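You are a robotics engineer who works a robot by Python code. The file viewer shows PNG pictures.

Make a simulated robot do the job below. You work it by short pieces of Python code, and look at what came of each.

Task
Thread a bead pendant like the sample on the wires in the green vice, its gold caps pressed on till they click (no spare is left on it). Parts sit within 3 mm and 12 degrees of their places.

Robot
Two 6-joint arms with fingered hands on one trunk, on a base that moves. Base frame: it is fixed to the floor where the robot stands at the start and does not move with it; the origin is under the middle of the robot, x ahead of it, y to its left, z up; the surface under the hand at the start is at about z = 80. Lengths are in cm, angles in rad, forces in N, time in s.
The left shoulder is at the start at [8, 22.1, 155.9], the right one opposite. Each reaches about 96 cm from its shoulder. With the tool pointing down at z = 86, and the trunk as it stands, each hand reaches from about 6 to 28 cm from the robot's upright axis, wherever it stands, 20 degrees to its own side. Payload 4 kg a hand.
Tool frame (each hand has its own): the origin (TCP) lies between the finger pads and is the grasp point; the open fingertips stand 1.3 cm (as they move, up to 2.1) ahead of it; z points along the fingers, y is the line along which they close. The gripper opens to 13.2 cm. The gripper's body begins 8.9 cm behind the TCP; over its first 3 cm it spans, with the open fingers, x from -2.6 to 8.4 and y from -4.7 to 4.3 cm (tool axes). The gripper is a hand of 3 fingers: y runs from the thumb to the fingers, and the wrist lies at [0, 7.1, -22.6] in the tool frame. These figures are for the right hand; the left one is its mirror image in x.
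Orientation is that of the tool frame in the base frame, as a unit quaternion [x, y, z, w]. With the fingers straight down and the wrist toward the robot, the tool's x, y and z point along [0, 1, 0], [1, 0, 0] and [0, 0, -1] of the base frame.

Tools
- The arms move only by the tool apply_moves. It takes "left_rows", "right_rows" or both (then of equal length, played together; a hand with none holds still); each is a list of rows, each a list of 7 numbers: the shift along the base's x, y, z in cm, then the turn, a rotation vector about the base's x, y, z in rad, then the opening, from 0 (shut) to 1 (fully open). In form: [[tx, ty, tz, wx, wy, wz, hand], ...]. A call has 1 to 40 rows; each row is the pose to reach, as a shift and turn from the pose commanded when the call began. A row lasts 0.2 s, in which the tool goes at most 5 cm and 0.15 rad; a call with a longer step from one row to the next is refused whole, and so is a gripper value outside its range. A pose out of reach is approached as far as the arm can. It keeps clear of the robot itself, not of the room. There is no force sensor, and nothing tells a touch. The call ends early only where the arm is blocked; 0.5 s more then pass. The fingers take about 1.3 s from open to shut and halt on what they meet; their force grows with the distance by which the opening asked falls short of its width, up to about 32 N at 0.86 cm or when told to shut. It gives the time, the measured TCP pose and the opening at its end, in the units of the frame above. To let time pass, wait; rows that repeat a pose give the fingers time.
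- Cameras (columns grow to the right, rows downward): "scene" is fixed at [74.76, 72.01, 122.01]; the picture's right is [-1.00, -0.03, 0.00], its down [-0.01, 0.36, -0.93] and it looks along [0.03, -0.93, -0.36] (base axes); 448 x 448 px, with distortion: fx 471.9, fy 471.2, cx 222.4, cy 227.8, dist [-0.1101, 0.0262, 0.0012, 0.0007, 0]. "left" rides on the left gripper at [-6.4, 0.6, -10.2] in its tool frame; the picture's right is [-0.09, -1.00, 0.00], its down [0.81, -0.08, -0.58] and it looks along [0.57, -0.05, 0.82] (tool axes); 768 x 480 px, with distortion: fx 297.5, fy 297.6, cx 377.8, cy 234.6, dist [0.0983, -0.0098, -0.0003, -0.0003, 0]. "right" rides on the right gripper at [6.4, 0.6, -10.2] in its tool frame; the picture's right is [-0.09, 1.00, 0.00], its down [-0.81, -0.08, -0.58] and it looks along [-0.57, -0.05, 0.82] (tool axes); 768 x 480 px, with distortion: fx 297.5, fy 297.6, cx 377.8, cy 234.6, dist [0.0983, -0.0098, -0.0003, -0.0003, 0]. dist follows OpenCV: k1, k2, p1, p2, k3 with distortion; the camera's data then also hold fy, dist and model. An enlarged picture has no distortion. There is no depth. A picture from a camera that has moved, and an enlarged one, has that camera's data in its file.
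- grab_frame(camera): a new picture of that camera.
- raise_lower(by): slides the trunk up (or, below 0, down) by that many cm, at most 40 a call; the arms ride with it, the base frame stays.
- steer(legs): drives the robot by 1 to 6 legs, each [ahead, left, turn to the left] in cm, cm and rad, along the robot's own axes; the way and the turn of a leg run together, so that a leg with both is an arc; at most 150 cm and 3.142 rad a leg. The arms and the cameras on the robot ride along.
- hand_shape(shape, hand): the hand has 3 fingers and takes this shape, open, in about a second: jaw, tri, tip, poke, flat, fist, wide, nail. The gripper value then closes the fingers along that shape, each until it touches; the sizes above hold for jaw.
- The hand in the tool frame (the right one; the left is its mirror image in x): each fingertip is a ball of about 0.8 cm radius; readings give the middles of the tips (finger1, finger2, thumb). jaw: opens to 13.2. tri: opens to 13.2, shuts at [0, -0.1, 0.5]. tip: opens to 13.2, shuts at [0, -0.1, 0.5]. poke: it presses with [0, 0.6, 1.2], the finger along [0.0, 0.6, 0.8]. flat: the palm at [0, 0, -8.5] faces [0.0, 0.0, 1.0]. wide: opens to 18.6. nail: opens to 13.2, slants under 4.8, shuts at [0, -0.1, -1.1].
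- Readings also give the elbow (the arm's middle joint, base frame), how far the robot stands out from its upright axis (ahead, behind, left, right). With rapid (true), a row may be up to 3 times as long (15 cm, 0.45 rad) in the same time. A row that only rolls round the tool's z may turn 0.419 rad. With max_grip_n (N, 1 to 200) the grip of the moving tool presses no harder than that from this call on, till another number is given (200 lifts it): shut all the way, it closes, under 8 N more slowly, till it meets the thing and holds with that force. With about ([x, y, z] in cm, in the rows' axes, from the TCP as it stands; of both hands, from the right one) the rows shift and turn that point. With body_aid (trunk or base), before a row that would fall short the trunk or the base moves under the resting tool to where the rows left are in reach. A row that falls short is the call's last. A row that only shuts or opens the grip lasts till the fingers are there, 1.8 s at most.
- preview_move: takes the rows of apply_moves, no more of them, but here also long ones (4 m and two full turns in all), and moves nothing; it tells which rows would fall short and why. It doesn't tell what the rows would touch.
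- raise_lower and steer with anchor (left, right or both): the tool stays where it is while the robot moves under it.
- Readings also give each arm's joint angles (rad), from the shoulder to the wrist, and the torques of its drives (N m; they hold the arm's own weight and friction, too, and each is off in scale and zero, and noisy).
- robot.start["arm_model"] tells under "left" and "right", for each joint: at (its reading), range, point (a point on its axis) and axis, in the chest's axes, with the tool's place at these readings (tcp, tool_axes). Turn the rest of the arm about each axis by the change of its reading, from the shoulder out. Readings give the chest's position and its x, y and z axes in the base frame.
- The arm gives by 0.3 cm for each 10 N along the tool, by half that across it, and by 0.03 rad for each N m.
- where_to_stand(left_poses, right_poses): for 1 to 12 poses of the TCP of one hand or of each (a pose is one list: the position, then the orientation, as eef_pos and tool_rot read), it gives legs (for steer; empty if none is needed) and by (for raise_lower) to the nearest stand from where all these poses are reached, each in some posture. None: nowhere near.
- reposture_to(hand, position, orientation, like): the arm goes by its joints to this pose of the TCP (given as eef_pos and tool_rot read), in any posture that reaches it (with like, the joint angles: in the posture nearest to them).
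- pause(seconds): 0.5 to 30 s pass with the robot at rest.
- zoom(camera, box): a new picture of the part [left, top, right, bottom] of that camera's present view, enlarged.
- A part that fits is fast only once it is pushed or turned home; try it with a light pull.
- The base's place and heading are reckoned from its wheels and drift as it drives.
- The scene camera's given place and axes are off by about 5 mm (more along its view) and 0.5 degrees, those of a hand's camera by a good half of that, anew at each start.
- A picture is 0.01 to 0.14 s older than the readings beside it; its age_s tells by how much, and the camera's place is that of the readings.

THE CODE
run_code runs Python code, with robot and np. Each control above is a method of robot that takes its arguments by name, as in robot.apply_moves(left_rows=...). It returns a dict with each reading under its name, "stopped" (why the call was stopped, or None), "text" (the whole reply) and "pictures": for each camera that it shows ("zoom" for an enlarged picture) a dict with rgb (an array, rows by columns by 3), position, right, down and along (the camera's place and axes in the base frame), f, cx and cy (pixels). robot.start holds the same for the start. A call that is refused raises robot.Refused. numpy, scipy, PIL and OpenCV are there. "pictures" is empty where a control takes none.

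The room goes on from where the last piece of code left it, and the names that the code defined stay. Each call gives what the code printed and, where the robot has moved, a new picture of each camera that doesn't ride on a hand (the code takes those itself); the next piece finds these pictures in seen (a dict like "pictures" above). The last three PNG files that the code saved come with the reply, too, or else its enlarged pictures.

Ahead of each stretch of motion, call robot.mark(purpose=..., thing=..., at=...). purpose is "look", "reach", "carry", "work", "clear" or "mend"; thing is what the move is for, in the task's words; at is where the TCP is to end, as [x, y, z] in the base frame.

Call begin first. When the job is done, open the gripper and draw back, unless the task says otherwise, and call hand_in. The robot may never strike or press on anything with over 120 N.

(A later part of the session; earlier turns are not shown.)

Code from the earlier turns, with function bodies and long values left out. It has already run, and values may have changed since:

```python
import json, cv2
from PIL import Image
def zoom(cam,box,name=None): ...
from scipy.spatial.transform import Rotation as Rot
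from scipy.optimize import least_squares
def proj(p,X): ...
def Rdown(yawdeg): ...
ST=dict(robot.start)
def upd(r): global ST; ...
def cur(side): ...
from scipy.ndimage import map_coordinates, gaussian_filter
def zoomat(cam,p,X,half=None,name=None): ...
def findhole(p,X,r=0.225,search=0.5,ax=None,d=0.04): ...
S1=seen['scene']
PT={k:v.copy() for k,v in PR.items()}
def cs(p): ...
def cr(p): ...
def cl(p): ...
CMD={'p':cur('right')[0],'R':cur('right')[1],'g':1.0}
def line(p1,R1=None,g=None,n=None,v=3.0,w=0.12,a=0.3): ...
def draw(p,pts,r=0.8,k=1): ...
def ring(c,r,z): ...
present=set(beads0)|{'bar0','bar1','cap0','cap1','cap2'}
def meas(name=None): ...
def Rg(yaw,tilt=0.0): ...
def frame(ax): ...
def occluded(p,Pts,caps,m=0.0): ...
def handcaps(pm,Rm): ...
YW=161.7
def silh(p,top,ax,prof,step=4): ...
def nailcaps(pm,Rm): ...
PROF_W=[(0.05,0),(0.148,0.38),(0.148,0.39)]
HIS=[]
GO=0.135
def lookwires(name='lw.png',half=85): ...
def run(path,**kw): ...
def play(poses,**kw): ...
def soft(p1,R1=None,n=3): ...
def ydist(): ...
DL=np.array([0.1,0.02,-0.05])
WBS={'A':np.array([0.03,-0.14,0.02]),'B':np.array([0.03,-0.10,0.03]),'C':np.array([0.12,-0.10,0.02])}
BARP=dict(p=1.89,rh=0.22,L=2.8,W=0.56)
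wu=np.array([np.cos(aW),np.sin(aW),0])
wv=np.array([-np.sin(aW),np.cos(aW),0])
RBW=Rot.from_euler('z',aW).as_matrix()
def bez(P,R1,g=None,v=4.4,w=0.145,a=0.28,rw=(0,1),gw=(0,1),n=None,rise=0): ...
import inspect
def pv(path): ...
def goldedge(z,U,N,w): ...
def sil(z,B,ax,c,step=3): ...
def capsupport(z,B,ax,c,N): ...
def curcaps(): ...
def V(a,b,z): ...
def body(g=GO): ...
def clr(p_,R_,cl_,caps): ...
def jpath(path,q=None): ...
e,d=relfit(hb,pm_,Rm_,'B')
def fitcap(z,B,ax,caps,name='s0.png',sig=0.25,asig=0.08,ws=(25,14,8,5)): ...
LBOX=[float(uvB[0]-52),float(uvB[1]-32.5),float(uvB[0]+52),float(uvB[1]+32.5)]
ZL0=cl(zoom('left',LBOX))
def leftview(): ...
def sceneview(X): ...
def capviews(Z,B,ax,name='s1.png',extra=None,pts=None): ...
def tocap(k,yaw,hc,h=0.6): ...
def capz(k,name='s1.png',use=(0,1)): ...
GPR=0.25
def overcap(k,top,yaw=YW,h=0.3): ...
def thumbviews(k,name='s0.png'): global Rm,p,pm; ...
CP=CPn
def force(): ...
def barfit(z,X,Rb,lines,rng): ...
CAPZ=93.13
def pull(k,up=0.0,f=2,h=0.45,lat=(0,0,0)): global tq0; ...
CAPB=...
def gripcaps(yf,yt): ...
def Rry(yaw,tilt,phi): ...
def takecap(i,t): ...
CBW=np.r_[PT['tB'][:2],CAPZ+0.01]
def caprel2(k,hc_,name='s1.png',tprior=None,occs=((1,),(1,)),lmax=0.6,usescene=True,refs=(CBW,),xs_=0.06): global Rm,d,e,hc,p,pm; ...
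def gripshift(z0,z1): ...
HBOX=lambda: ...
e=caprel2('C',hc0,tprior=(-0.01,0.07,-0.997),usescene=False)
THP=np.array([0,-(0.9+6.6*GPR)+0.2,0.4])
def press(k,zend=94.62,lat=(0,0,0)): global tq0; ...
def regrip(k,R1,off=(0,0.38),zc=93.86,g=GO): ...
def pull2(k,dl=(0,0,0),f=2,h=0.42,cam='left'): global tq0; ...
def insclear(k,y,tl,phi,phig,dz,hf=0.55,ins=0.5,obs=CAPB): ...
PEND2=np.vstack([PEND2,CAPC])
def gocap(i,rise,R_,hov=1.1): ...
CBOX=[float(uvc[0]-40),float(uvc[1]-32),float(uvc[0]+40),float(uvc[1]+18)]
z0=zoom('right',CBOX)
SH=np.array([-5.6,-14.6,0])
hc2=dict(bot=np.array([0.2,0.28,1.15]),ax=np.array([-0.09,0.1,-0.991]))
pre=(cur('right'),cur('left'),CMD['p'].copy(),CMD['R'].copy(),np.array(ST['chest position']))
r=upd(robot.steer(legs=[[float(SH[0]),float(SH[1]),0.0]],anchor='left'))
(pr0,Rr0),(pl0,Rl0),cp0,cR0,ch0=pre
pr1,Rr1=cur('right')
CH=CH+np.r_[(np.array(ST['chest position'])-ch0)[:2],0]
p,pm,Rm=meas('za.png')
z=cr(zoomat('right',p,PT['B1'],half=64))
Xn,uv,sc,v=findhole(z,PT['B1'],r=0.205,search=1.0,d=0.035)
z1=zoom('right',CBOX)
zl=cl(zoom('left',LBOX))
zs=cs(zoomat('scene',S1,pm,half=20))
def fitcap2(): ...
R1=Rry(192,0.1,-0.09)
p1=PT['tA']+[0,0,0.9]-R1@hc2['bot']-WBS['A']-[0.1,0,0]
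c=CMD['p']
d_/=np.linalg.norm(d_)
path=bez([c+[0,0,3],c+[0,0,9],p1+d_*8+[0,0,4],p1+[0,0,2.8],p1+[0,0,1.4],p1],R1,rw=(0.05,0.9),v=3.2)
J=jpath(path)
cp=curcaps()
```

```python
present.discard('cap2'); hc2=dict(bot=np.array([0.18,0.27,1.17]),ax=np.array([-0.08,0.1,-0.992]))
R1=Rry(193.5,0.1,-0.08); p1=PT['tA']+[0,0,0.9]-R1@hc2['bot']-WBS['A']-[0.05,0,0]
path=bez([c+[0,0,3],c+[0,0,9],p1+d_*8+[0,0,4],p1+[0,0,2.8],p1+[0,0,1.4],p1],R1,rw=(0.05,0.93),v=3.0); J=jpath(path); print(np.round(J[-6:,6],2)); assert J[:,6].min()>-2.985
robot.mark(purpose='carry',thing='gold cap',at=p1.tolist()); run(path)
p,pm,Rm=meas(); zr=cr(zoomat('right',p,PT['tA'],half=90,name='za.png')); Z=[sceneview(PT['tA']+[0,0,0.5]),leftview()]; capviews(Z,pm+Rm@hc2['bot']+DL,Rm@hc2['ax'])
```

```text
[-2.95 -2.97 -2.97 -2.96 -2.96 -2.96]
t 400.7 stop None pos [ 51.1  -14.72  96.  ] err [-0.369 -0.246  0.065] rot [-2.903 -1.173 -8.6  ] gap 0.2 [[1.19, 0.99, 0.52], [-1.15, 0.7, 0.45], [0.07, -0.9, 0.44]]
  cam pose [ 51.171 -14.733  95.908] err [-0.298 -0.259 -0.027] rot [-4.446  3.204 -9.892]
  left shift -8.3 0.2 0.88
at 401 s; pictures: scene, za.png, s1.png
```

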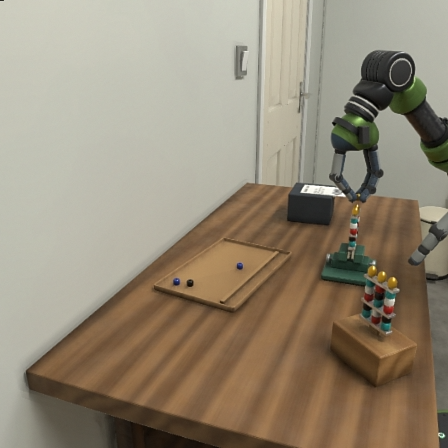

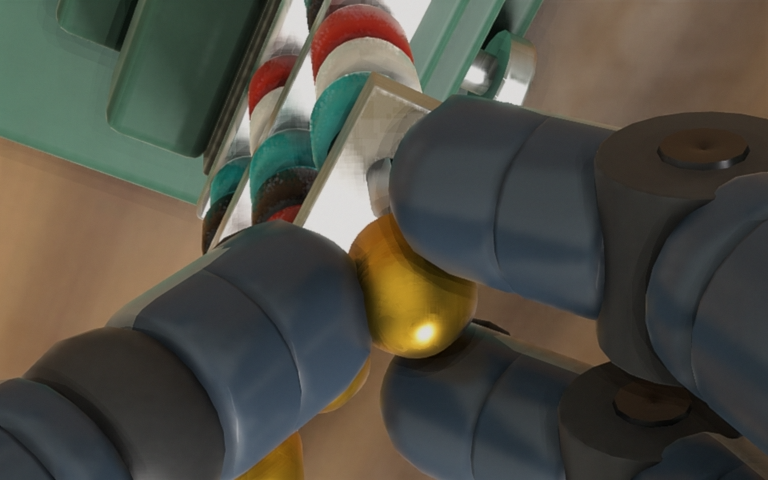

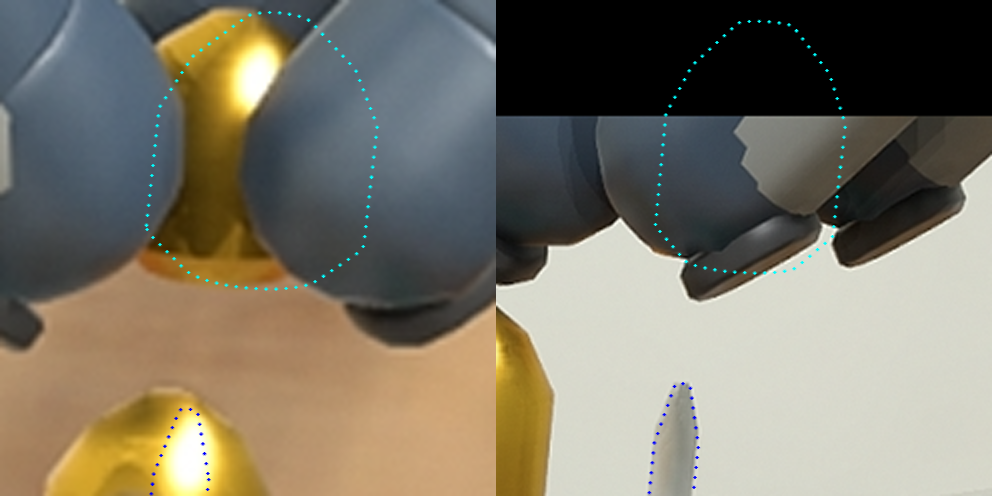

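```python
def gedge(z,U,N,w):
    I=gaussian_filter(z['rgb'].astype(np.float32),(0.8,0.8,0)); s=np.arange(-w,w+.01,0.25); X=U[:,None,:]+s[None,:,None]*N[:,None,:]
    Vv=np.stack([map_coordinates(I[...,c],[X[...,1],X[...,0]],order=1,mode='nearest') for c in range(3)],-1); D=np.linalg.norm(Vv[:,8:]-Vv[:,:-8],axis=2); s=s[4:-4]; j=(D*np.exp(-.5*(s/(0.8*w))**2)).argmax(1); return s[j],D[np.arange(len(j)),j]
def linepts(lines,n=14):
    P=[];T=[]
    for a,b in lines:
        a=np.array(a,float);b=np.array(b,float); m=max(4,int(np.linalg.norm(b-a)/0.06)); P.append(a+(b-a)*np.linspace(0.12,0.88,m)[:,None]); T.append(np.tile((b-a)/np.linalg.norm(b-a),(m,1)))
    return np.vstack(P),np.vstack(T)
def barw(x,P): R_=Rot.from_euler('z',x[3]).as_matrix()@RBW; return V(x[0],x[1],x[2])+P@R_.T
print(RBW[:,0]@wu,RBW[:,1]@wv); Lb,Wb,Tb=BARP['L'],BARP['W'],0.35
LNS=[[((Lb,-Wb,0),(Lb,Wb,0)),((Lb,-Wb,-Tb),(Lb,Wb,-Tb)),((Lb,-Wb,0),(Lb,-Wb,-Tb)),((Lb,Wb,-Tb),(1.0,Wb,-Tb)),((Lb,-Wb,0),(2.0,-Wb,0))],
     [((Lb,Wb,0),(-Lb,Wb,0)),((Lb,Wb,-Tb),(-Lb,Wb,-Tb)),((Lb,-Wb,0),(Lb,Wb,0)),((Lb,-Wb,-Tb),(Lb,Wb,-Tb)),((Lb,-Wb,0),(Lb,-Wb,-Tb)),((Lb,Wb,0),(Lb,Wb,-Tb)),((-Lb,Wb,0),(-Lb,Wb,-Tb)),((-Lb,Wb,0),(-Lb,-Wb,0))]]
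def lineobs(z,Pw,Pw2,w):
    U=proj(z,Pw); t=proj(z,Pw2)-U; N=np.c_[t[:,1],-t[:,0]]; N/=np.linalg.norm(N,axis=1)[:,None]; s,g=gedge(z,U,N,w); return U+s[:,None]*N,N,np.clip((g-8)/20,0,1)
def fitbarpose(Z,x0):
    x=np.array(x0,float)
    for w in (0.1,0.06,0.04):
        ob=[]
        for z,ln in zip(Z,LNS):
            P,T=linepts(ln); s_=z['f']/np.linalg.norm(PT['tB']-z['position']); ob.append((z,P,s_)+lineobs(z,barw(x,P),barw(x,P+0.01*T),max(2,w*s_)))
        x=least_squares(lambda y:np.concatenate([wt*((proj(z,barw(y,P))-T)*N).sum(1)/s_/0.02 for z,P,s_,T,N,wt in ob]),x,loss='soft_l1').x
    return x,ob
XBAR,ob=fitbarpose(Z,[0,0,92.95,0]); print(XBAR); ims=[]
for n_,(z,P,s_,T,N,wt) in enumerate(ob):
    K=2 if n_==0 else 1; im=cv2.resize(z['rgb'],None,fx=K,fy=K,interpolation=cv2.INTER_CUBIC)
    for q in (proj(z,barw(XBAR,P))+.5)*K-.5: cv2.circle(im,(int(q[0]*8),int(q[1]*8)),6,(255,0,255),-1,cv2.LINE_AA,3)
    ims.append(im[400:880,180:660] if n_==0 else im[::-1,::-1])
Image.fromarray(np.hstack(ims)).save('s0.png')
```

```text
0.9999999999999999 0.9999999999999999
[-0.044 -0.001 92.969 -0.026]
at 401 s; pictures: s0.png
```

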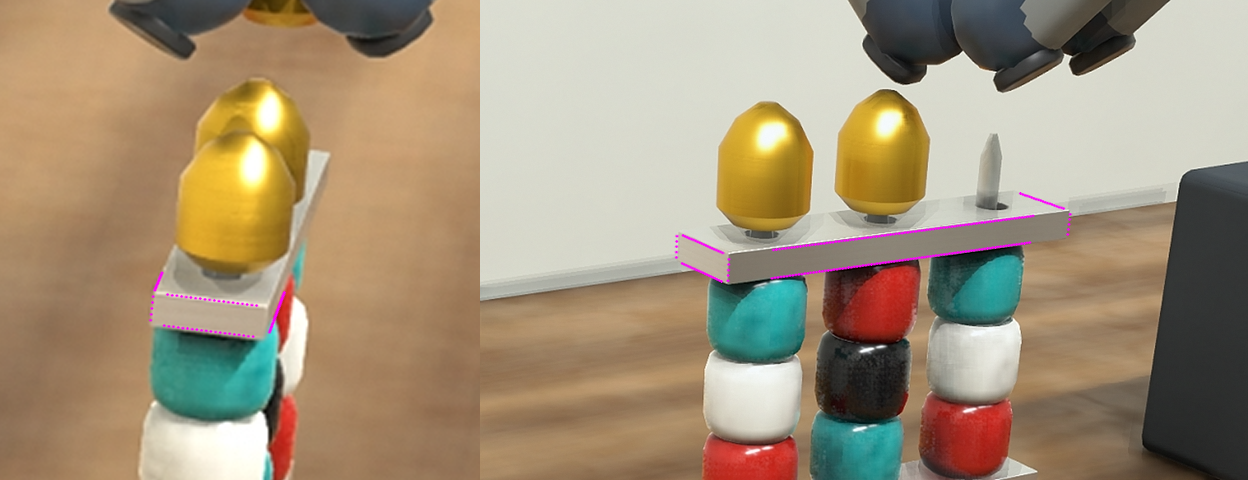

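```python
CCW_=np.r_[PT['tC'][:2],CAPZ+0.01]; LNR=[((-Lb,-Wb,0),(-0.3,-Wb,0)),((-Lb,-Wb,-Tb),(-0.3,-Wb,-Tb)),((-Lb,-Wb,0),(-Lb,Wb,0)),((-Lb,-Wb,-Tb),(-Lb,Wb,-Tb))]
def caprelA(hc_,d0,name='s1.png',tprior=(-0.08,0.1,-0.992),ws=(0.3,0.2,0.12,0.07,0.05,0.04)):
    global p,pm,Rm,hc,e,d
    k='A'; p,pm,Rm=meas(); ax=np.array(hc_['ax'],float); M=hc_['bot']+0.6*ax; M0=M.copy(); a0=np.array(tprior); d=np.array(d0,float)
    Z=[sceneview(PT['t'+k]+[0,0,0.5]),leftview(),cr(zoomat('right',p,PT['tA']-[0,0,0.1]-d,half=75))]; ZR=Z[2]
    colat=lambda z,o_:np.stack([map_coordinates(z['rgb'][...,c].astype(float),[o_[:,1],o_[:,0]],order=1,mode='nearest') for c in range(3)],1)
    inside=lambda z,T:(T[:,0]>3)&(T[:,1]>3)&(T[:,0]<z['rgb'].shape[1]-4)&(T[:,1]<z['rgb'].shape[0]-4); PL,TL=linepts(LNR); Pw=barw(XBAR,PL); Pw2=barw(XBAR,PL+0.01*TL)
    for it,w in enumerate(ws):
        obs=[]
        for n_ in (0,2):
            z=Z[n_]; o=pm+(d if n_<2 else 0); B=o+Rm@(M-0.6*ax); A=Rm@ax; s_=z['f']/np.linalg.norm(B-z['position']); U,N,X=sil(z,B,A,CP,max(1.5,0.03*s_)); s,g=goldedge(z,U,N,max(2.5,(w if n_<2 else min(w,0.1))*s_)); T=U+s[:,None]*N
            caps=handcaps(o,Rm); wt=np.clip((g-0.08)/0.12,0,1)*~occluded(z,X,caps[1:] if n_==0 else caps,-0.03 if n_==0 else -0.05)*inside(z,T); col=colat(z,T+0.05*s_*N); blue=col[:,2]>col[:,0]*0.98
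            obs.append((z,T,N,wt*~(blue&(((X-B)@A<1.25)|(n_==2))),s_,n_))
        occ=handcaps(pm,Rm)+nailcaps(pm,Rm)+[(pm+Rm@(M-0.3*ax),pm+Rm@(M+0.3*ax),0.58)]; sr=ZR['f']/np.linalg.norm(PT['tA']-ZR['position'])
        Tl,Nl,wl_=lineobs(ZR,Pw-d,Pw2-d,max(3,min(w,0.08)*sr)); wl_=wl_*~occluded(ZR,Pw-d,occ,0.06)*inside(ZR,Tl)*(it>0)
        robs=[]
        for Pc in (CBW,CCW_):
            U,N,X=sil(ZR,Pc-d,[0,0,1.],CP,0.03*sr); s,g=goldedge(ZR,U,N,max(3,w*sr)); T=U+s[:,None]*N; col=colat(ZR,T+0.05*sr*N)
            robs.append((Pc,T,N,np.clip((g-0.08)/0.12,0,1)*~occluded(ZR,X,occ,-0.03)*inside(ZR,T)*(col[:,2]<col[:,0]*0.95)))
        a,b,_=frame(ax)
        def f(x):
            A=ax+x[3]*a+x[4]*b; A/=np.linalg.norm(A); Mn=M+x[:3]; dd=d+x[5:]; r=[(Mn-M0)/[0.08,0.1,0.12],(A-a0)/0.05,(dd-d0)/0.15]
            for z,T,N,wt,s_,n_ in obs: r.append(wt*(capsupport(z,pm+(dd if n_<2 else 0)+Rm@(Mn-0.6*A),Rm@A,CP,N)-(T*N).sum(1))/s_/0.03)
            for Pc,T,N,wt in robs: r.append(wt*(capsupport(ZR,Pc-dd,[0,0,1.],CP,N)-(T*N).sum(1))/sr/0.04)
            r.append(wl_*((proj(ZR,Pw-dd)-Tl)*Nl).sum(1)/sr/0.03); return np.concatenate(r)
        so=least_squares(f,np.zeros(8),loss='soft_l1'); x=so.x; M=M+x[:3]; ax=ax+x[3]*a+x[4]*b; ax/=np.linalg.norm(ax); d=d+x[5:]
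    hc=dict(bot=M-0.6*ax,ax=ax); B=pm+d+Rm@hc['bot']; e=B-PT['t'+k]; A=Rm@ax
    im=ZR['rgb'].copy(); L_=[(q,(0,255,255)) for q in sil(ZR,pm+Rm@hc['bot'],A,CP,5)[0]]+[(q,(0,255,0)) for Pc in (CBW,CCW_) for q in sil(ZR,Pc-d,[0,0,1.],CP,5)[0]]+[(q,(255,0,255)) for q in proj(ZR,Pw-d)]+[(q,(255,0,0)) for q in obs[1][1][obs[1][3]>0.3]]
    L_+=[(q,(0,0,255)) for q in silh(ZR,PT['tA']-d,[0,0,1],PROF_W+[(0.148,0.93)],step=4)[0]]
    for q,col in L_: cv2.circle(im,(int(q[0]*8),int(q[1]*8)),7,col,-1,cv2.LINE_AA,3)
    Image.fromarray(cv2.resize(im[:,130:610],None,fx=1.6,fy=1.6,interpolation=cv2.INTER_CUBIC)).save('za.png')
    capviews(Z[:2],B,A,name,None,[obs[0][1][obs[0][3]>0.3],np.zeros((0,2))]); bias=B-(CMD['p']+CMD['R']@hc['bot']); HIS.append((k,CMD['p'].copy(),CMD['R'],e.copy(),bias))
    print('  bot',hc['bot'],'ax',ax,'d',d,'n',[round(o[3].sum()) for o in obs+robs],round(wl_.sum()),'\n  bottom-tip',e,'a,b',np.round([e@wu,e@wv],3),'tilt a,b',np.round(np.degrees([A@wu,A@wv]),1),'bias',bias); return e
e=caprelA(hc2,np.array([0.25,-0.1,-0.03]))
```

```text
cam pose [ 51.171 -14.733  95.908] err [-0.298 -0.259 -0.027] rot [-4.446  3.204 -9.892]
  left shift -8.3 0.2 0.88
  bot [0.164 0.26  1.187] ax [-0.085  0.096 -0.992] d [ 0.334 -0.04  -0.021] n [49, 18, 2, 1] 77 
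  bottom-tip [-0.046 -0.142  0.817] a,b [-0.149 -0.001] tilt a,b [ 0.7 -0.1] bias [ 0.03  -0.301 -0.046]
at 401 s; pictures: za.png, s1.png
```

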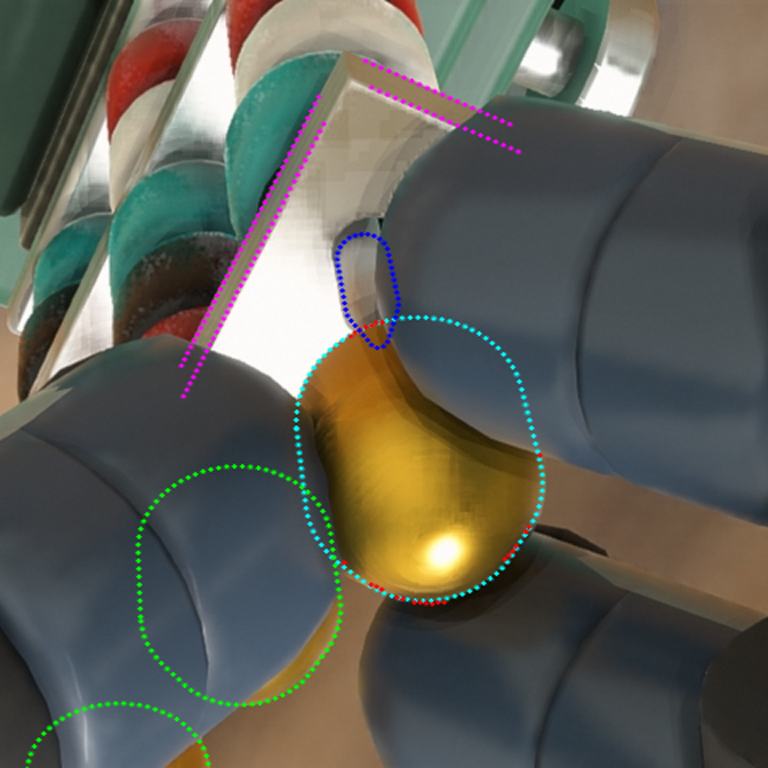

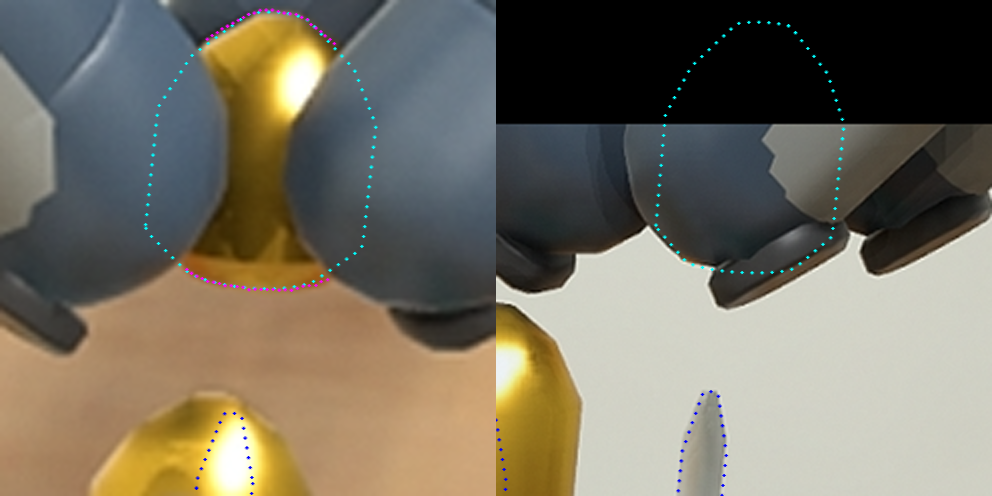

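```python
tg=CMD['p']-e*[0.9,0.9,1]+[0,0,0.15]; play(soft(tg,n=3)); hc2=dict(bot=hc['bot'].copy(),ax=hc['ax'].copy()); e=caprelA(hc2,d.copy(),ws=(0.25,0.15,0.1,0.07,0.05,0.04))
```

```text
t 401.6 stop None pos [ 51.17 -14.55  95.39] err [-0.34  -0.204  0.122] rot [-1.665  0.391 -8.628] gap 0.18 [[1.19, 0.99, 0.52], [-1.15, 0.7, 0.45], [0.07, -0.9, 0.44]]
  cam pose [ 51.089 -14.592  95.383] err [-0.421 -0.246  0.115] rot [-4.213 -0.294 -9.044]
  left shift -8.2 0.8 0.89
  bot [0.154 0.273 1.19 ] ax [-0.068  0.072 -0.995] d [ 0.416 -0.099 -0.004] n [47, 28, 7, 2] 63 
  bottom-tip [-0.056 -0.054  0.307] a,b [-0.068  0.037] tilt a,b [ 0.5 -1.6] bias [-0.006 -0.347  0.111]
at 402 s; pictures: scene, za.png, s1.png
```

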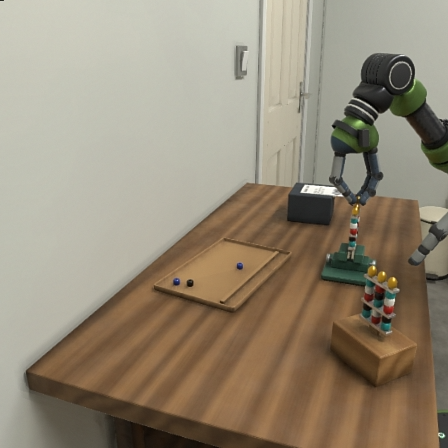

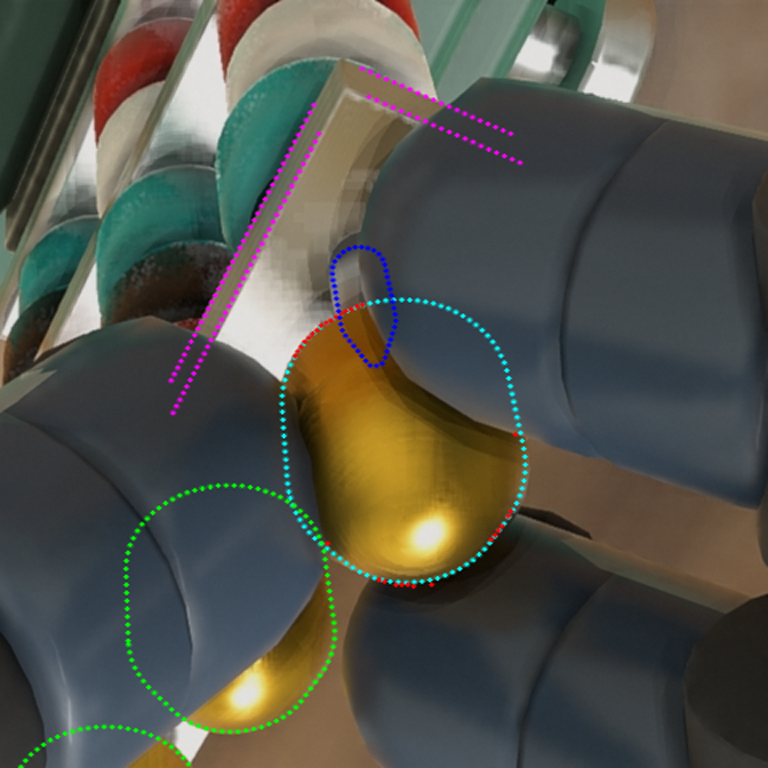

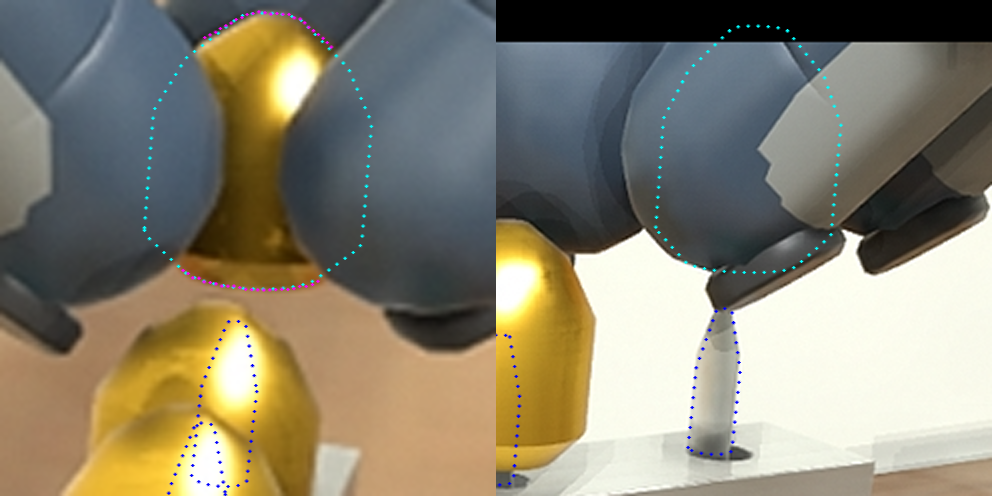

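```python
tg=CMD['p']-e*[0.9,0.9,1]+[0,0,0.09]; play(soft(tg,n=2)); e=caprelA(hc2,d.copy(),ws=(0.2,0.15,0.1,0.07,0.05,0.04))
if np.linalg.norm(e[:2])<0.08 and e[2]<0.22:
    z0=zoom('right',CBOX); dl=-e*[0.6,0.6,0]; dz=e[2]+0.5; c=CMD['p'].copy(); robot.mark(purpose='carry',thing='gold cap',at=(c+dl-[0,0,dz]).tolist())
    play([(c+dl*min(1,u*3)-[0,0,dz*u],CMD['R'],0) for u in (0.15,0.45,0.8,1)]); z1=zoom('right',CBOX); Image.fromarray(np.hstack([z0['rgb'][:,130:600],z1['rgb'][:,130:600]])).save('s0.png')
    e=caprelA(hc2,d.copy(),ws=(0.2,0.15,0.1,0.07,0.05,0.04))
```

```text
t 402.4 stop None pos [ 51.3  -14.34  95.12] err [-0.261 -0.042  0.07 ] rot [-1.665  0.391 -8.628] gap 0.18 [[1.19, 0.99, 0.52], [-1.15, 0.7, 0.45], [0.07, -0.9, 0.44]]
  cam pose [ 51.279 -14.626  95.084] err [-0.282 -0.328  0.033] rot [-3.661  3.274 -9.749]
  left shift -8.4 0.7 0.89
  bot [0.156 0.251 1.205] ax [-0.088  0.097 -0.991] d [ 0.272 -0.013 -0.012] n [28, 31, 12, 8] 55 
  bottom-tip [ 0.005  0.003 -0.016] a,b [ 0.005 -0.004] tilt a,b [ 0.8 -0. ] bias [-0.015 -0.341  0.023]
t 403.7 stop None pos [ 51.33 -14.45  94.62] err [-0.227 -0.15   0.054] rot [ -3.383   1.725 -11.308] gap 0.17 [[1.19, 0.99, 0.52], [-1.15, 0.7, 0.45], [0.07, -0.9, 0.44]]
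  cam pose [ 51.393 -14.37   94.514] err [-0.165 -0.07  -0.053] rot [ -4.227   0.144 -10.213]
  left shift -7.4 0.4 0.89
  bot [0.196 0.261 1.173] ax [-0.1    0.098 -0.99 ] d [ 0.21  -0.213  0.065] n [28, 21, 16, 12] 38 
  bottom-tip [ 0.064  0.016 -0.481] a,b [ 0.036 -0.055] tilt a,b [1.3 0.6] bias [ 0.043 -0.284  0.013]
at 404 s; pictures: scene, s0.png, za.png, s1.png
```

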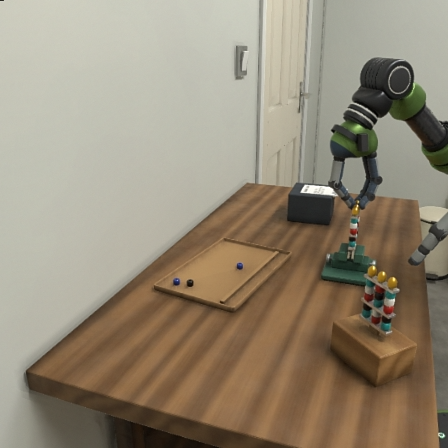

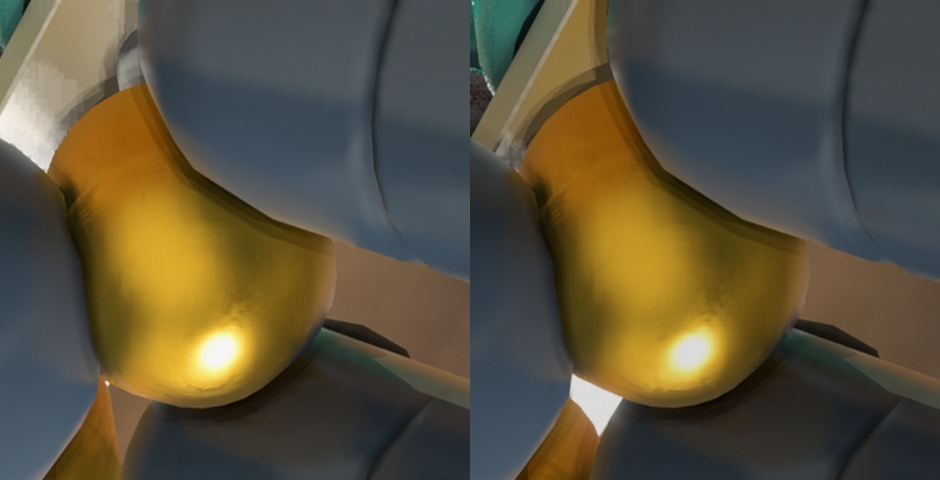

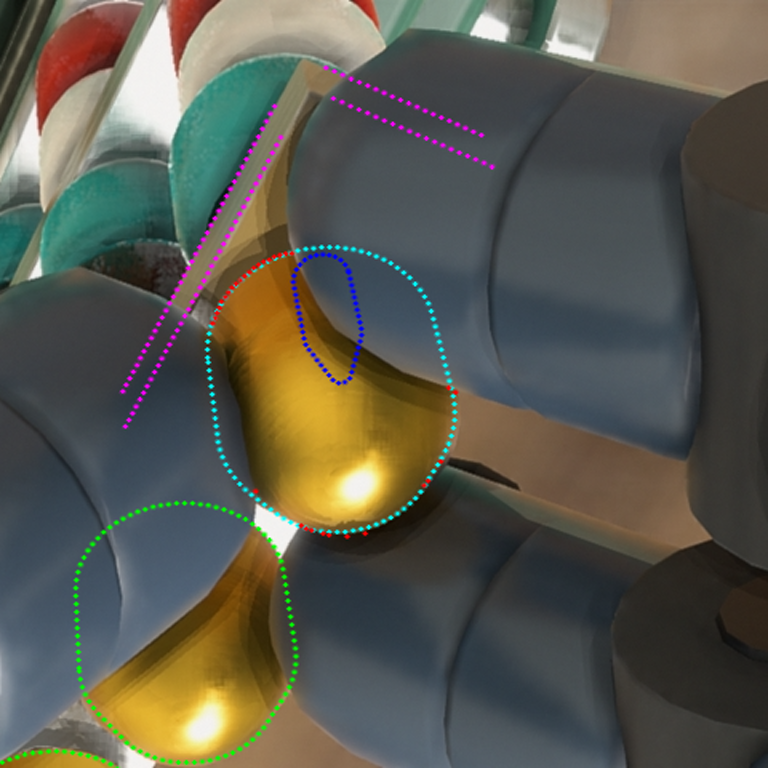

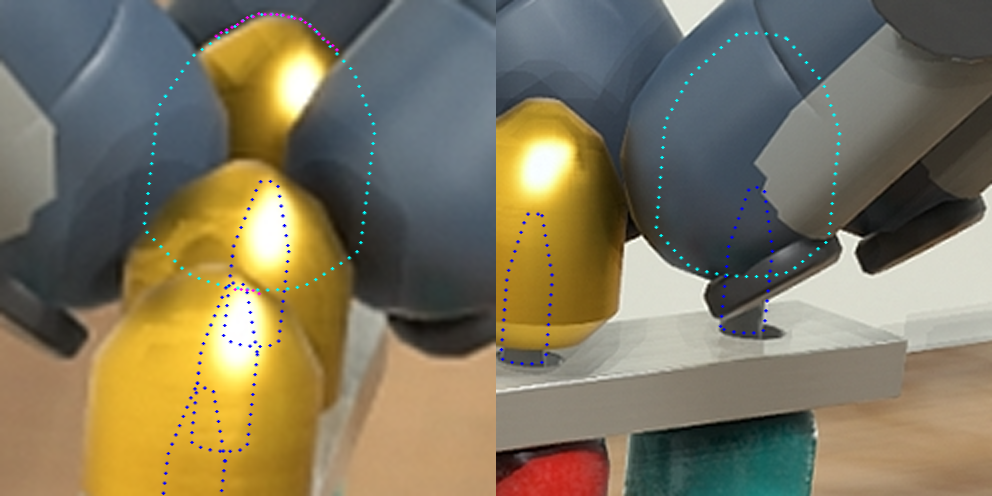

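```python
robot.mark(purpose='clear',thing='gold cap',at=CMD['p'].tolist()); play([(CMD['p'],CMD['R'],GO)]); DL=np.array([0.3,-0.09,0.0]); WBS['A']=np.array([0.02,-0.31,0.02]); h=capz('A'); lookwires()
TOPS={'B':CAPZ+1.42,'C':CAPZ+1.42,'A':92.87+0.41+1.42}
def overcap(k,top,yaw=YW,h=0.3):
    R1=Rdown(yaw); p1=np.r_[PT['t'+k][:2],top+0.9+h]-R1@THP-WBS[k]; c=CMD['p']
    path=bez([c+[0,0,2.2],np.r_[c[:2],p1[2]+0.9],p1+[0,0,0.9],p1],R1,g=GPR,rw=(0.3,0.9),gw=(0.1,0.6),n=9); print(np.round(jpath(path)[:,6],2))
    cc=np.vstack([PEND2]+[ring(np.r_[PT['t'+j][:2],0],r_,tp-h_) for j,tp in TOPS.items() for r_,h_ in [(0.6,1.2),(0.6,0.6),(0.45,0.27),(0.17,0)]])
    cl_=[clr(a+WBS[k],b,cc,body(g_)[:7:3]) for a,b,g_ in path]; print(np.round(cl_,2)); assert min(cl_[1:])>0.1
    robot.mark(purpose='reach',thing='gold cap',at=p1.tolist()); run(path,max_grip_n=200)
p,pm,Rm=meas(); zoomat('right',p,PT['tA'],half=75,name='za.png')
```

```text
t 404.9 stop None pos [ 51.33 -14.43  94.61] err [-0.227 -0.13   0.044] rot [-3.261  1.755 -9.749] gap 1.84 [[1.17, 1.74, 0.49], [-1.23, 1.7, 0.51], [-0.05, -1.77, 0.38]]
  left shift -8.5 0.6 0.9
  cap A gap 0.38 score 0.73
  cam pose [ 51.394 -14.349  94.504] err [-0.163 -0.049 -0.062] rot [ -4.056  -0.095 -10.074]
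at 405 s; pictures: scene, s1.png, lw.png, za.png
```

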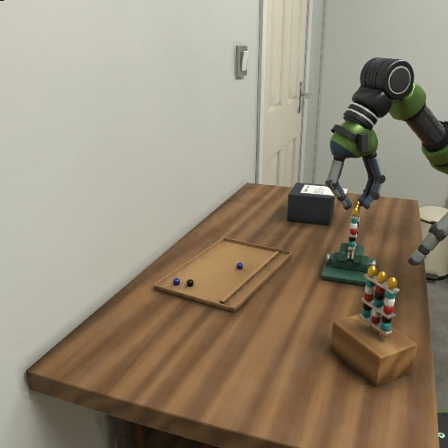

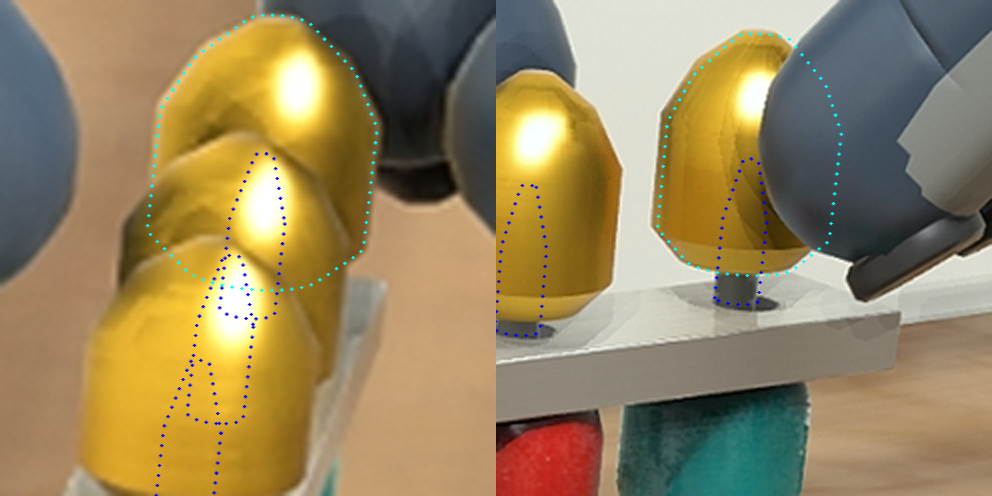

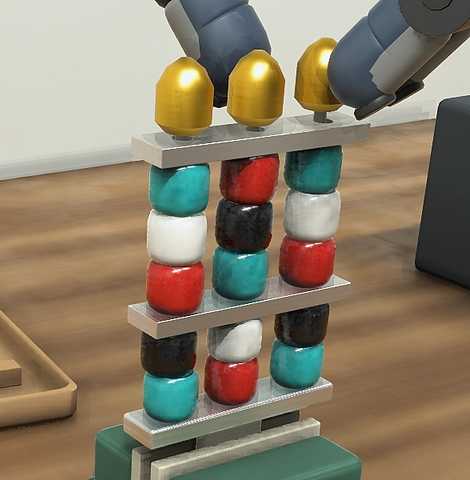

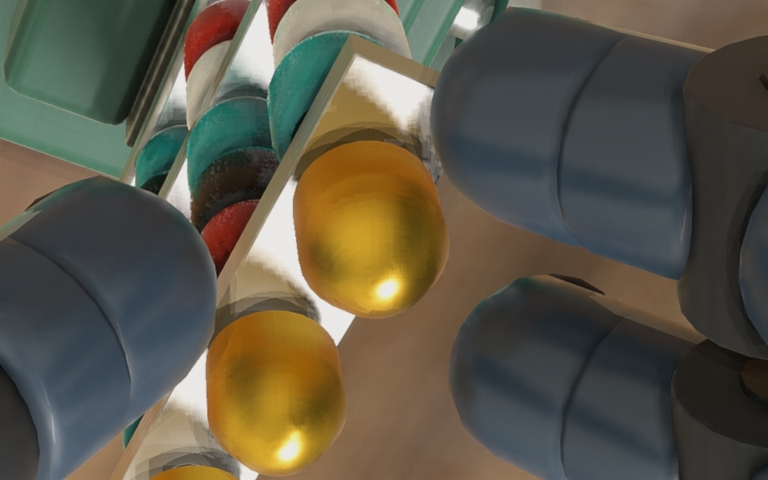

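```python
overcap('A',TOPS['A'],yaw=188,h=0.15); T=thumbviews('A')
```

```text
[-2.96 -2.96 -2.95 -2.93 -2.91 -2.89 -2.89 -2.89 -2.89]
[0.34 0.81 1.35 1.41 0.94 0.61 0.35 0.2  0.17]
t 406.9 stop None pos [ 48.63 -15.    96.19] err [-0.216 -0.196  0.06 ] rot [ 1.904 -6.955 -5.173] gap 3.26 [[1.17, 2.43, 0.51], [-1.19, 2.35, 0.48], [0.0, -2.49, 0.45]]
  cam pose [ 48.639 -15.072  96.213] err [-0.207 -0.268  0.083] rot [ 0.569 -3.778 -4.143]
  left shift -9.8 1.4 0.9
  thumb rel wire a,b [ 0.03 -0.22] z 95.77
at 407 s; pictures: scene, s0.png
```

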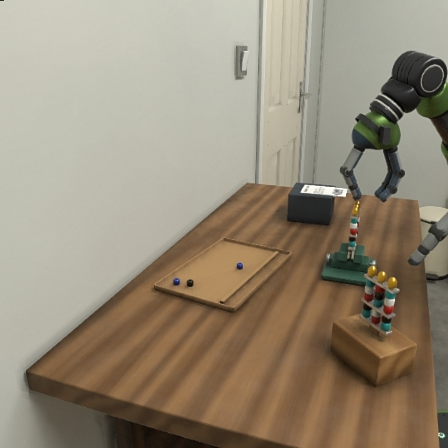

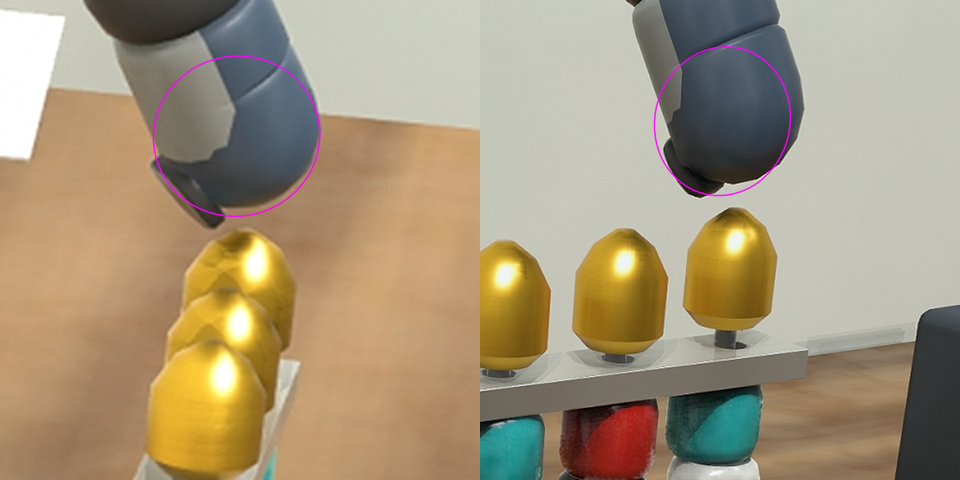

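```python
h=press('A',zend=94.58,lat=-0.04*wv)
```

```text
t 408.6 stop None pos [ 48.75 -14.95  95.45] err [-0.134 -0.133  0.87 ] rot [  4.597 -25.196  -5.173] gap 3.37 [[1.17, 2.43, 0.51], [-1.19, 2.35, 0.48], [0.05, -2.51, 0.28]]
  dtorque [-0.63 -8.62  0.11 -7.3   1.04 -1.93  0.11] ~F 23.5 19.9
  cam pose [ 48.819 -15.101  95.416] err [-0.065 -0.284  0.836] rot [  4.632 -23.389  -4.271]
  left shift -2.9 0.0 0.9
  thumb rel wire a,b [ 0.03 -0.44] z 95.2
  left shift -2.9 0.0 0.9
  cap A gap 0.26 score 0.61
at 409 s; pictures: scene, s0.png, s1.png
```

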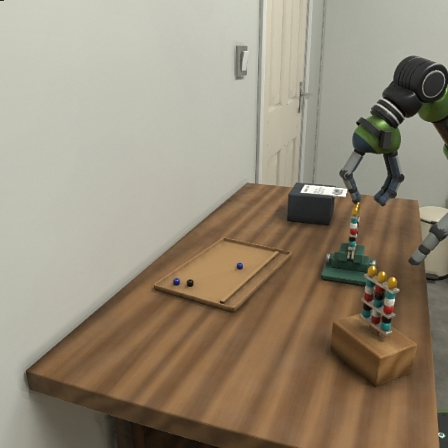

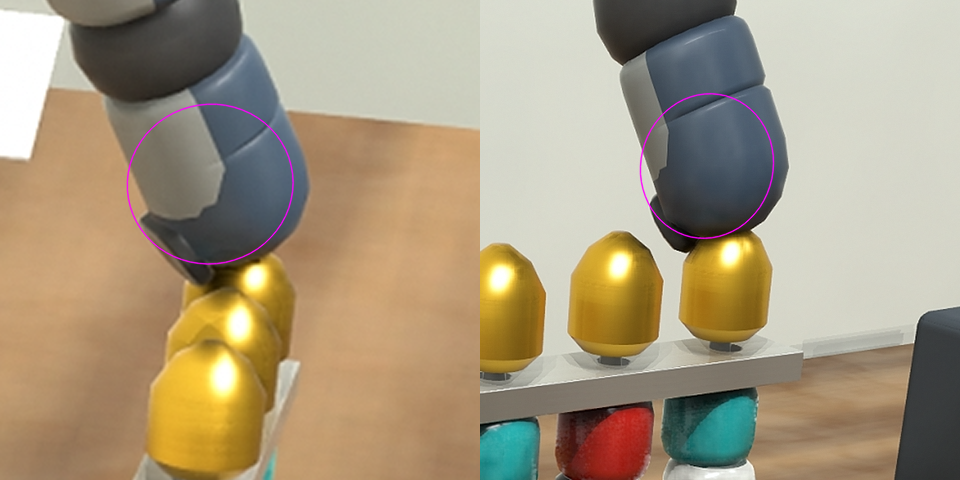

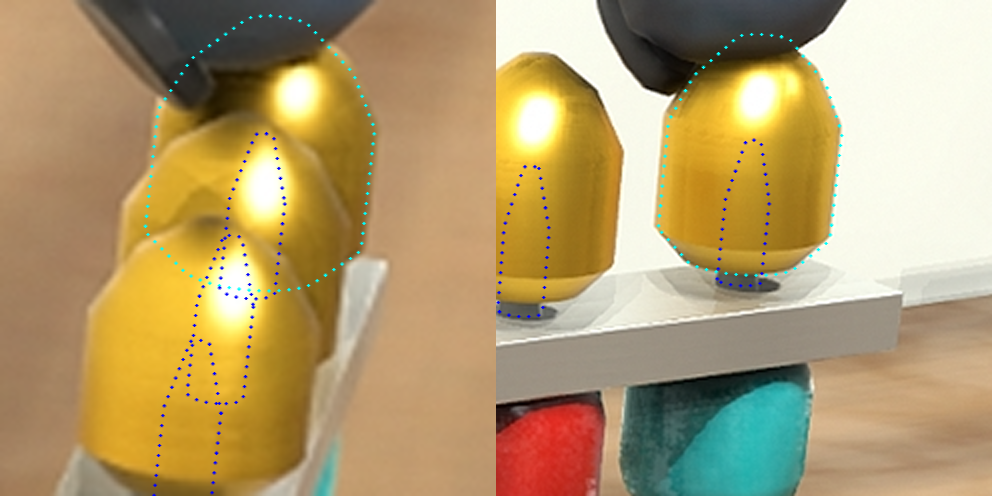

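```python
TOPS['A']=CAPZ+1.42; regrip('A',Rry(193,0.04,-0.04),off=(0.03,0.38),zc=93.84); h=capz('A'); p,pm,Rm=meas(); z=cr(zoomat('right',p,np.r_[PT['tA'][:2],93.7]-DL,half=64)); B,ax,im=fitcap(z,np.r_[PT['tA'][:2],CAPZ]-DL,[0,0,1.],handcaps(pm,Rm),asig=0.01); print(Rm.T@(B-pm),Rm.T@(np.r_[PT['tA'][:2],CAPZ]-DL-pm))
```

```text
[-0.78 -0.19  0.71  1.19  1.06  0.64  0.4   0.37  0.36  0.34] [94.8 95.6 96.3 96.5 96.  95.3 94.8 94.5 94.3 94.3]
t 410.8 stop None pos [ 51.35 -14.5   94.39] err [-0.209 -0.123  0.105] rot [-1.869 -8.999 -9.245] gap 1.74 [[1.21, 1.6, 0.48], [-1.21, 1.61, 0.54], [0.0, -1.9, 0.44]]
  left shift -8.4 0.3 0.91
  cap A gap 0.28 score 0.68
  cam pose [ 51.234 -14.58   94.424] err [-0.326 -0.203  0.138] rot [ 0.384 -5.485 -9.313]
[0.206 0.412 0.922] [0.092 0.313 1.303]
at 411 s; pictures: scene, s1.png, s0.png
```

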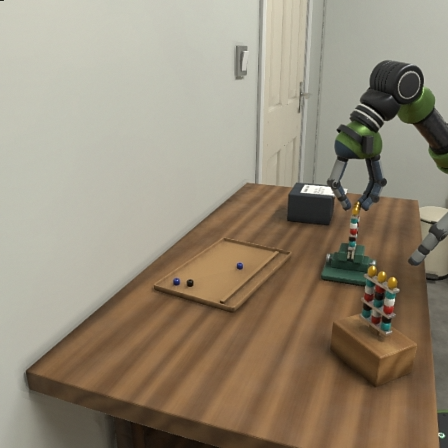

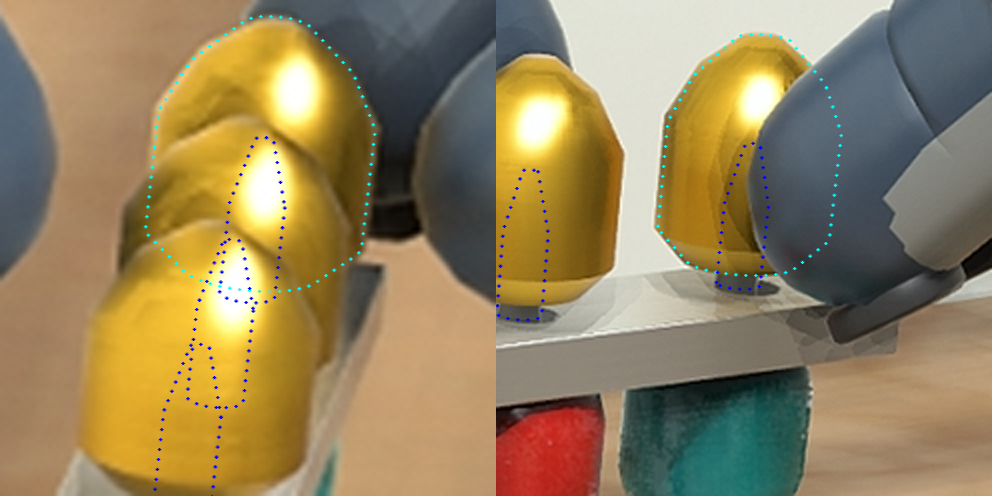

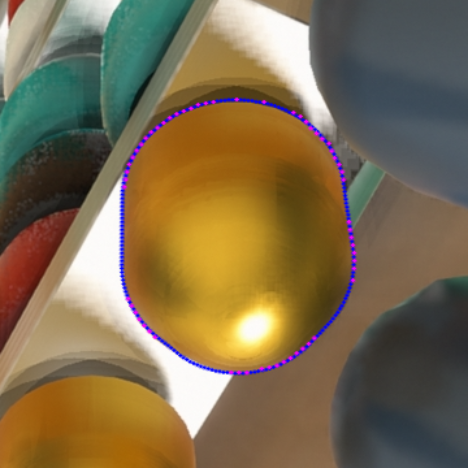

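```python
pull2('A')
```

```text
t 411.8 stop None pos [ 51.36 -14.45  94.43] err [-0.199 -0.073  0.145] rot [-1.869 -8.999 -9.245] gap 0.0 [[1.24, 1.12, 0.49], [-1.19, 0.79, 0.6], [0.05, -0.87, 0.49]]
  left shift -8.6 0.7 0.91
  cam pose [ 51.25  -14.529  94.474] err [-0.309 -0.152  0.188] rot [ 0.51  -6.147 -9.309]
t 412.9 stop None pos [ 51.34 -14.44  94.82] err [-0.219 -0.063  0.115] rot [-1.869 -8.999 -9.245] gap 0.0 [[1.15, 0.85, 0.5], [-1.2, 0.77, 0.51], [0.01, -0.81, 0.42]]
  dtorque [ 0.03  0.58  0.11  0.14  0.31 -0.36  0.04] ~F -0.5 3.7
  left shift -7.2 -0.7 0.9
  cam pose [ 51.428 -14.493  94.917] err [-0.131 -0.116  0.212] rot [-2.867 -9.712 -9.65 ]
  hand rose 0.44
at 413 s; pictures: scene, s0.png, s1.png
```

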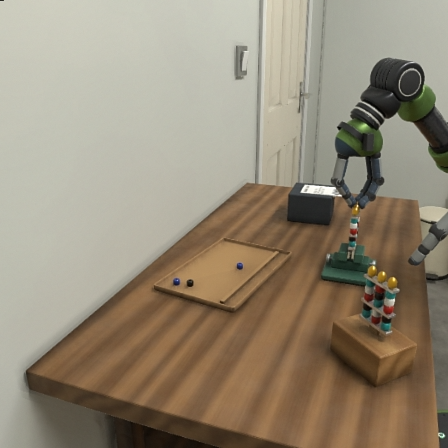

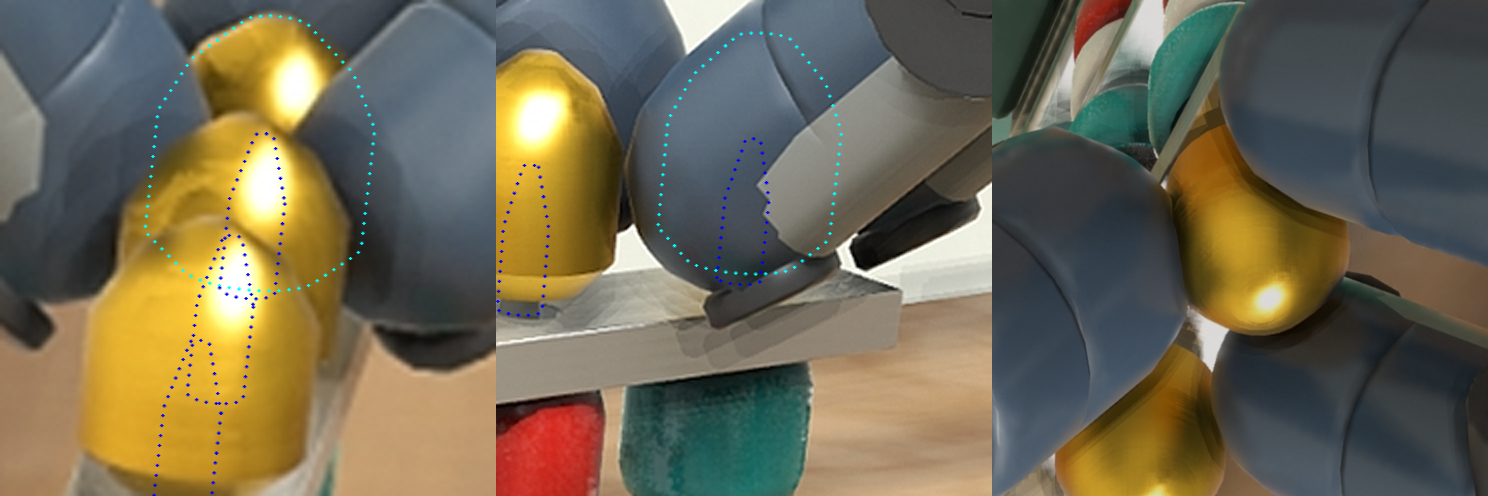

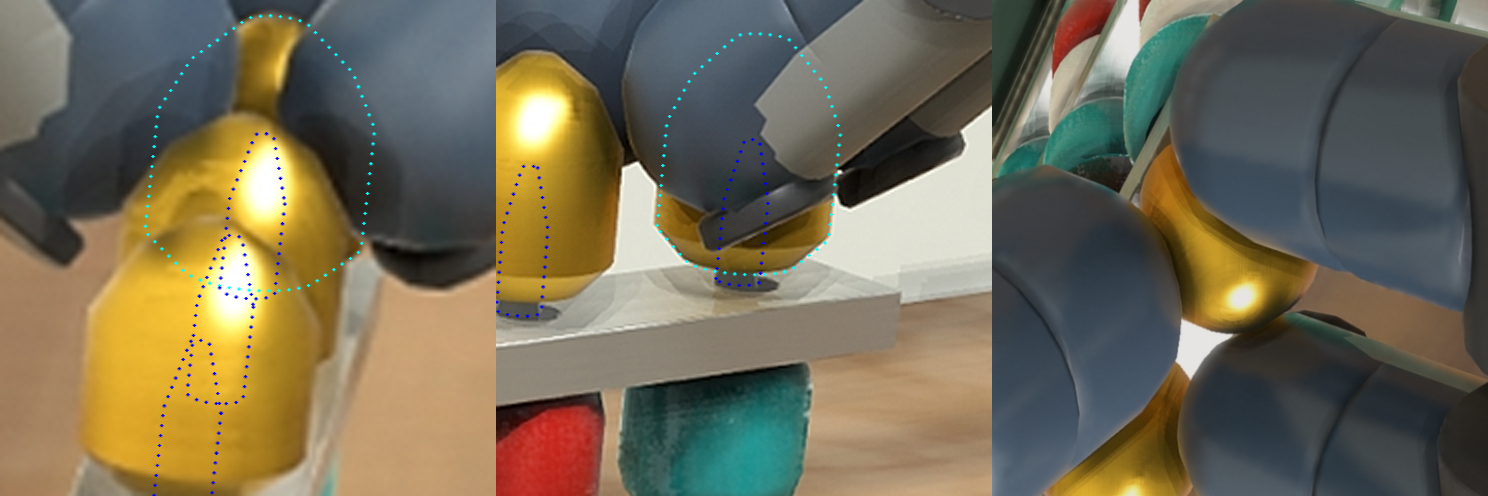

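```python
c=CMD['p'].copy(); pe=c+[1,-11,10]; robot.mark(purpose='clear',thing='pendant',at=pe.tolist()); play([(c,CMD['R'],GO)])
path=bez([c+[0,0,4],c+[0,-2,8],pe],Rg(183,-0.12),g=1.0,rw=(0.2,0.9),gw=(0.25,0.95),n=11); pv(path); CAPA=CAPB+(PT['tA']-PT['tB'])*[1,1,0]
cl_=[clr(a+WBS['A'],b,np.vstack([PEND2,CAPA]),body(g_)) for a,b,g_ in path]; print(np.round(cl_,1)); assert min(cl_)>0.3; run(path,max_grip_n=200)
print([capz(k) for k in 'ABC']); lookwires('lw.png',half=90); zoom('scene',[320,190,440,340][:2]+[448,318],'zb.png'); zoom('scene',[150,195,300,345],'za.png')
```

```text
t 413.8 stop None pos [ 51.3  -14.41  94.77] err [-0.259 -0.033  0.065] rot [-1.869 -8.999 -9.245] gap 1.74 [[1.23, 1.67, 0.46], [-1.17, 1.63, 0.55], [0.02, -1.8, 0.34]]
11 [2.458 0.052] right hand would fall short: row 7, 8, 9, 10, 11 (row 7: joint 6 at its end (1 is at the shoulder); short by 1.1 cm and 0.017 rad; the last pose is in reach with the trunk moved by 15.0 cm; with body_aid the robot looks for a place from which the rows are in reach)
right fingertips at the last pose,
[ 0.6  1.9  4.   6.2  8.4 10.4 11.8 12.8 13.4 13.6 13.6]
Traceback (most recent call last):
  File "code214", line 4, in <module>
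    cl_=[clr(a+WBS['A'],b,np.vstack([PEND2,CAPA]),body(g_)) for a,b,g_ in path]; print(np.round(cl_,1)); assert min(cl_)>0.3; run(path,max_grip_n=200)
                                                                                                                              ~~~^^^^^^^^^^^^^^^^^^^^^
  File "code46", line 13, in run
    pv=robot.preview_move(right_rows=rows); assert pv['text'].startswith('every'),pv['text']
                                                   ~~~~~~~~~~~~~~~~~~~~~^^^^^^^^^
AssertionError: right hand would fall short: row 7, 8, 9, 10, 11 (row 7: joint 6 at its end (1 is at the shoulder); short by 1.1 cm and 0.017 rad; the last pose is in reach with the trunk moved by 15.0 cm; with body_aid the robot looks for a place from which the rows are in reach)
right fingertips at the last pose, as now bent (base frame): [[50.8, -26.8, 104.0], [50.8, -24.4, 104.0], [54.2, -25.5, 104.6]]
at 414 s; pictures: scene
```

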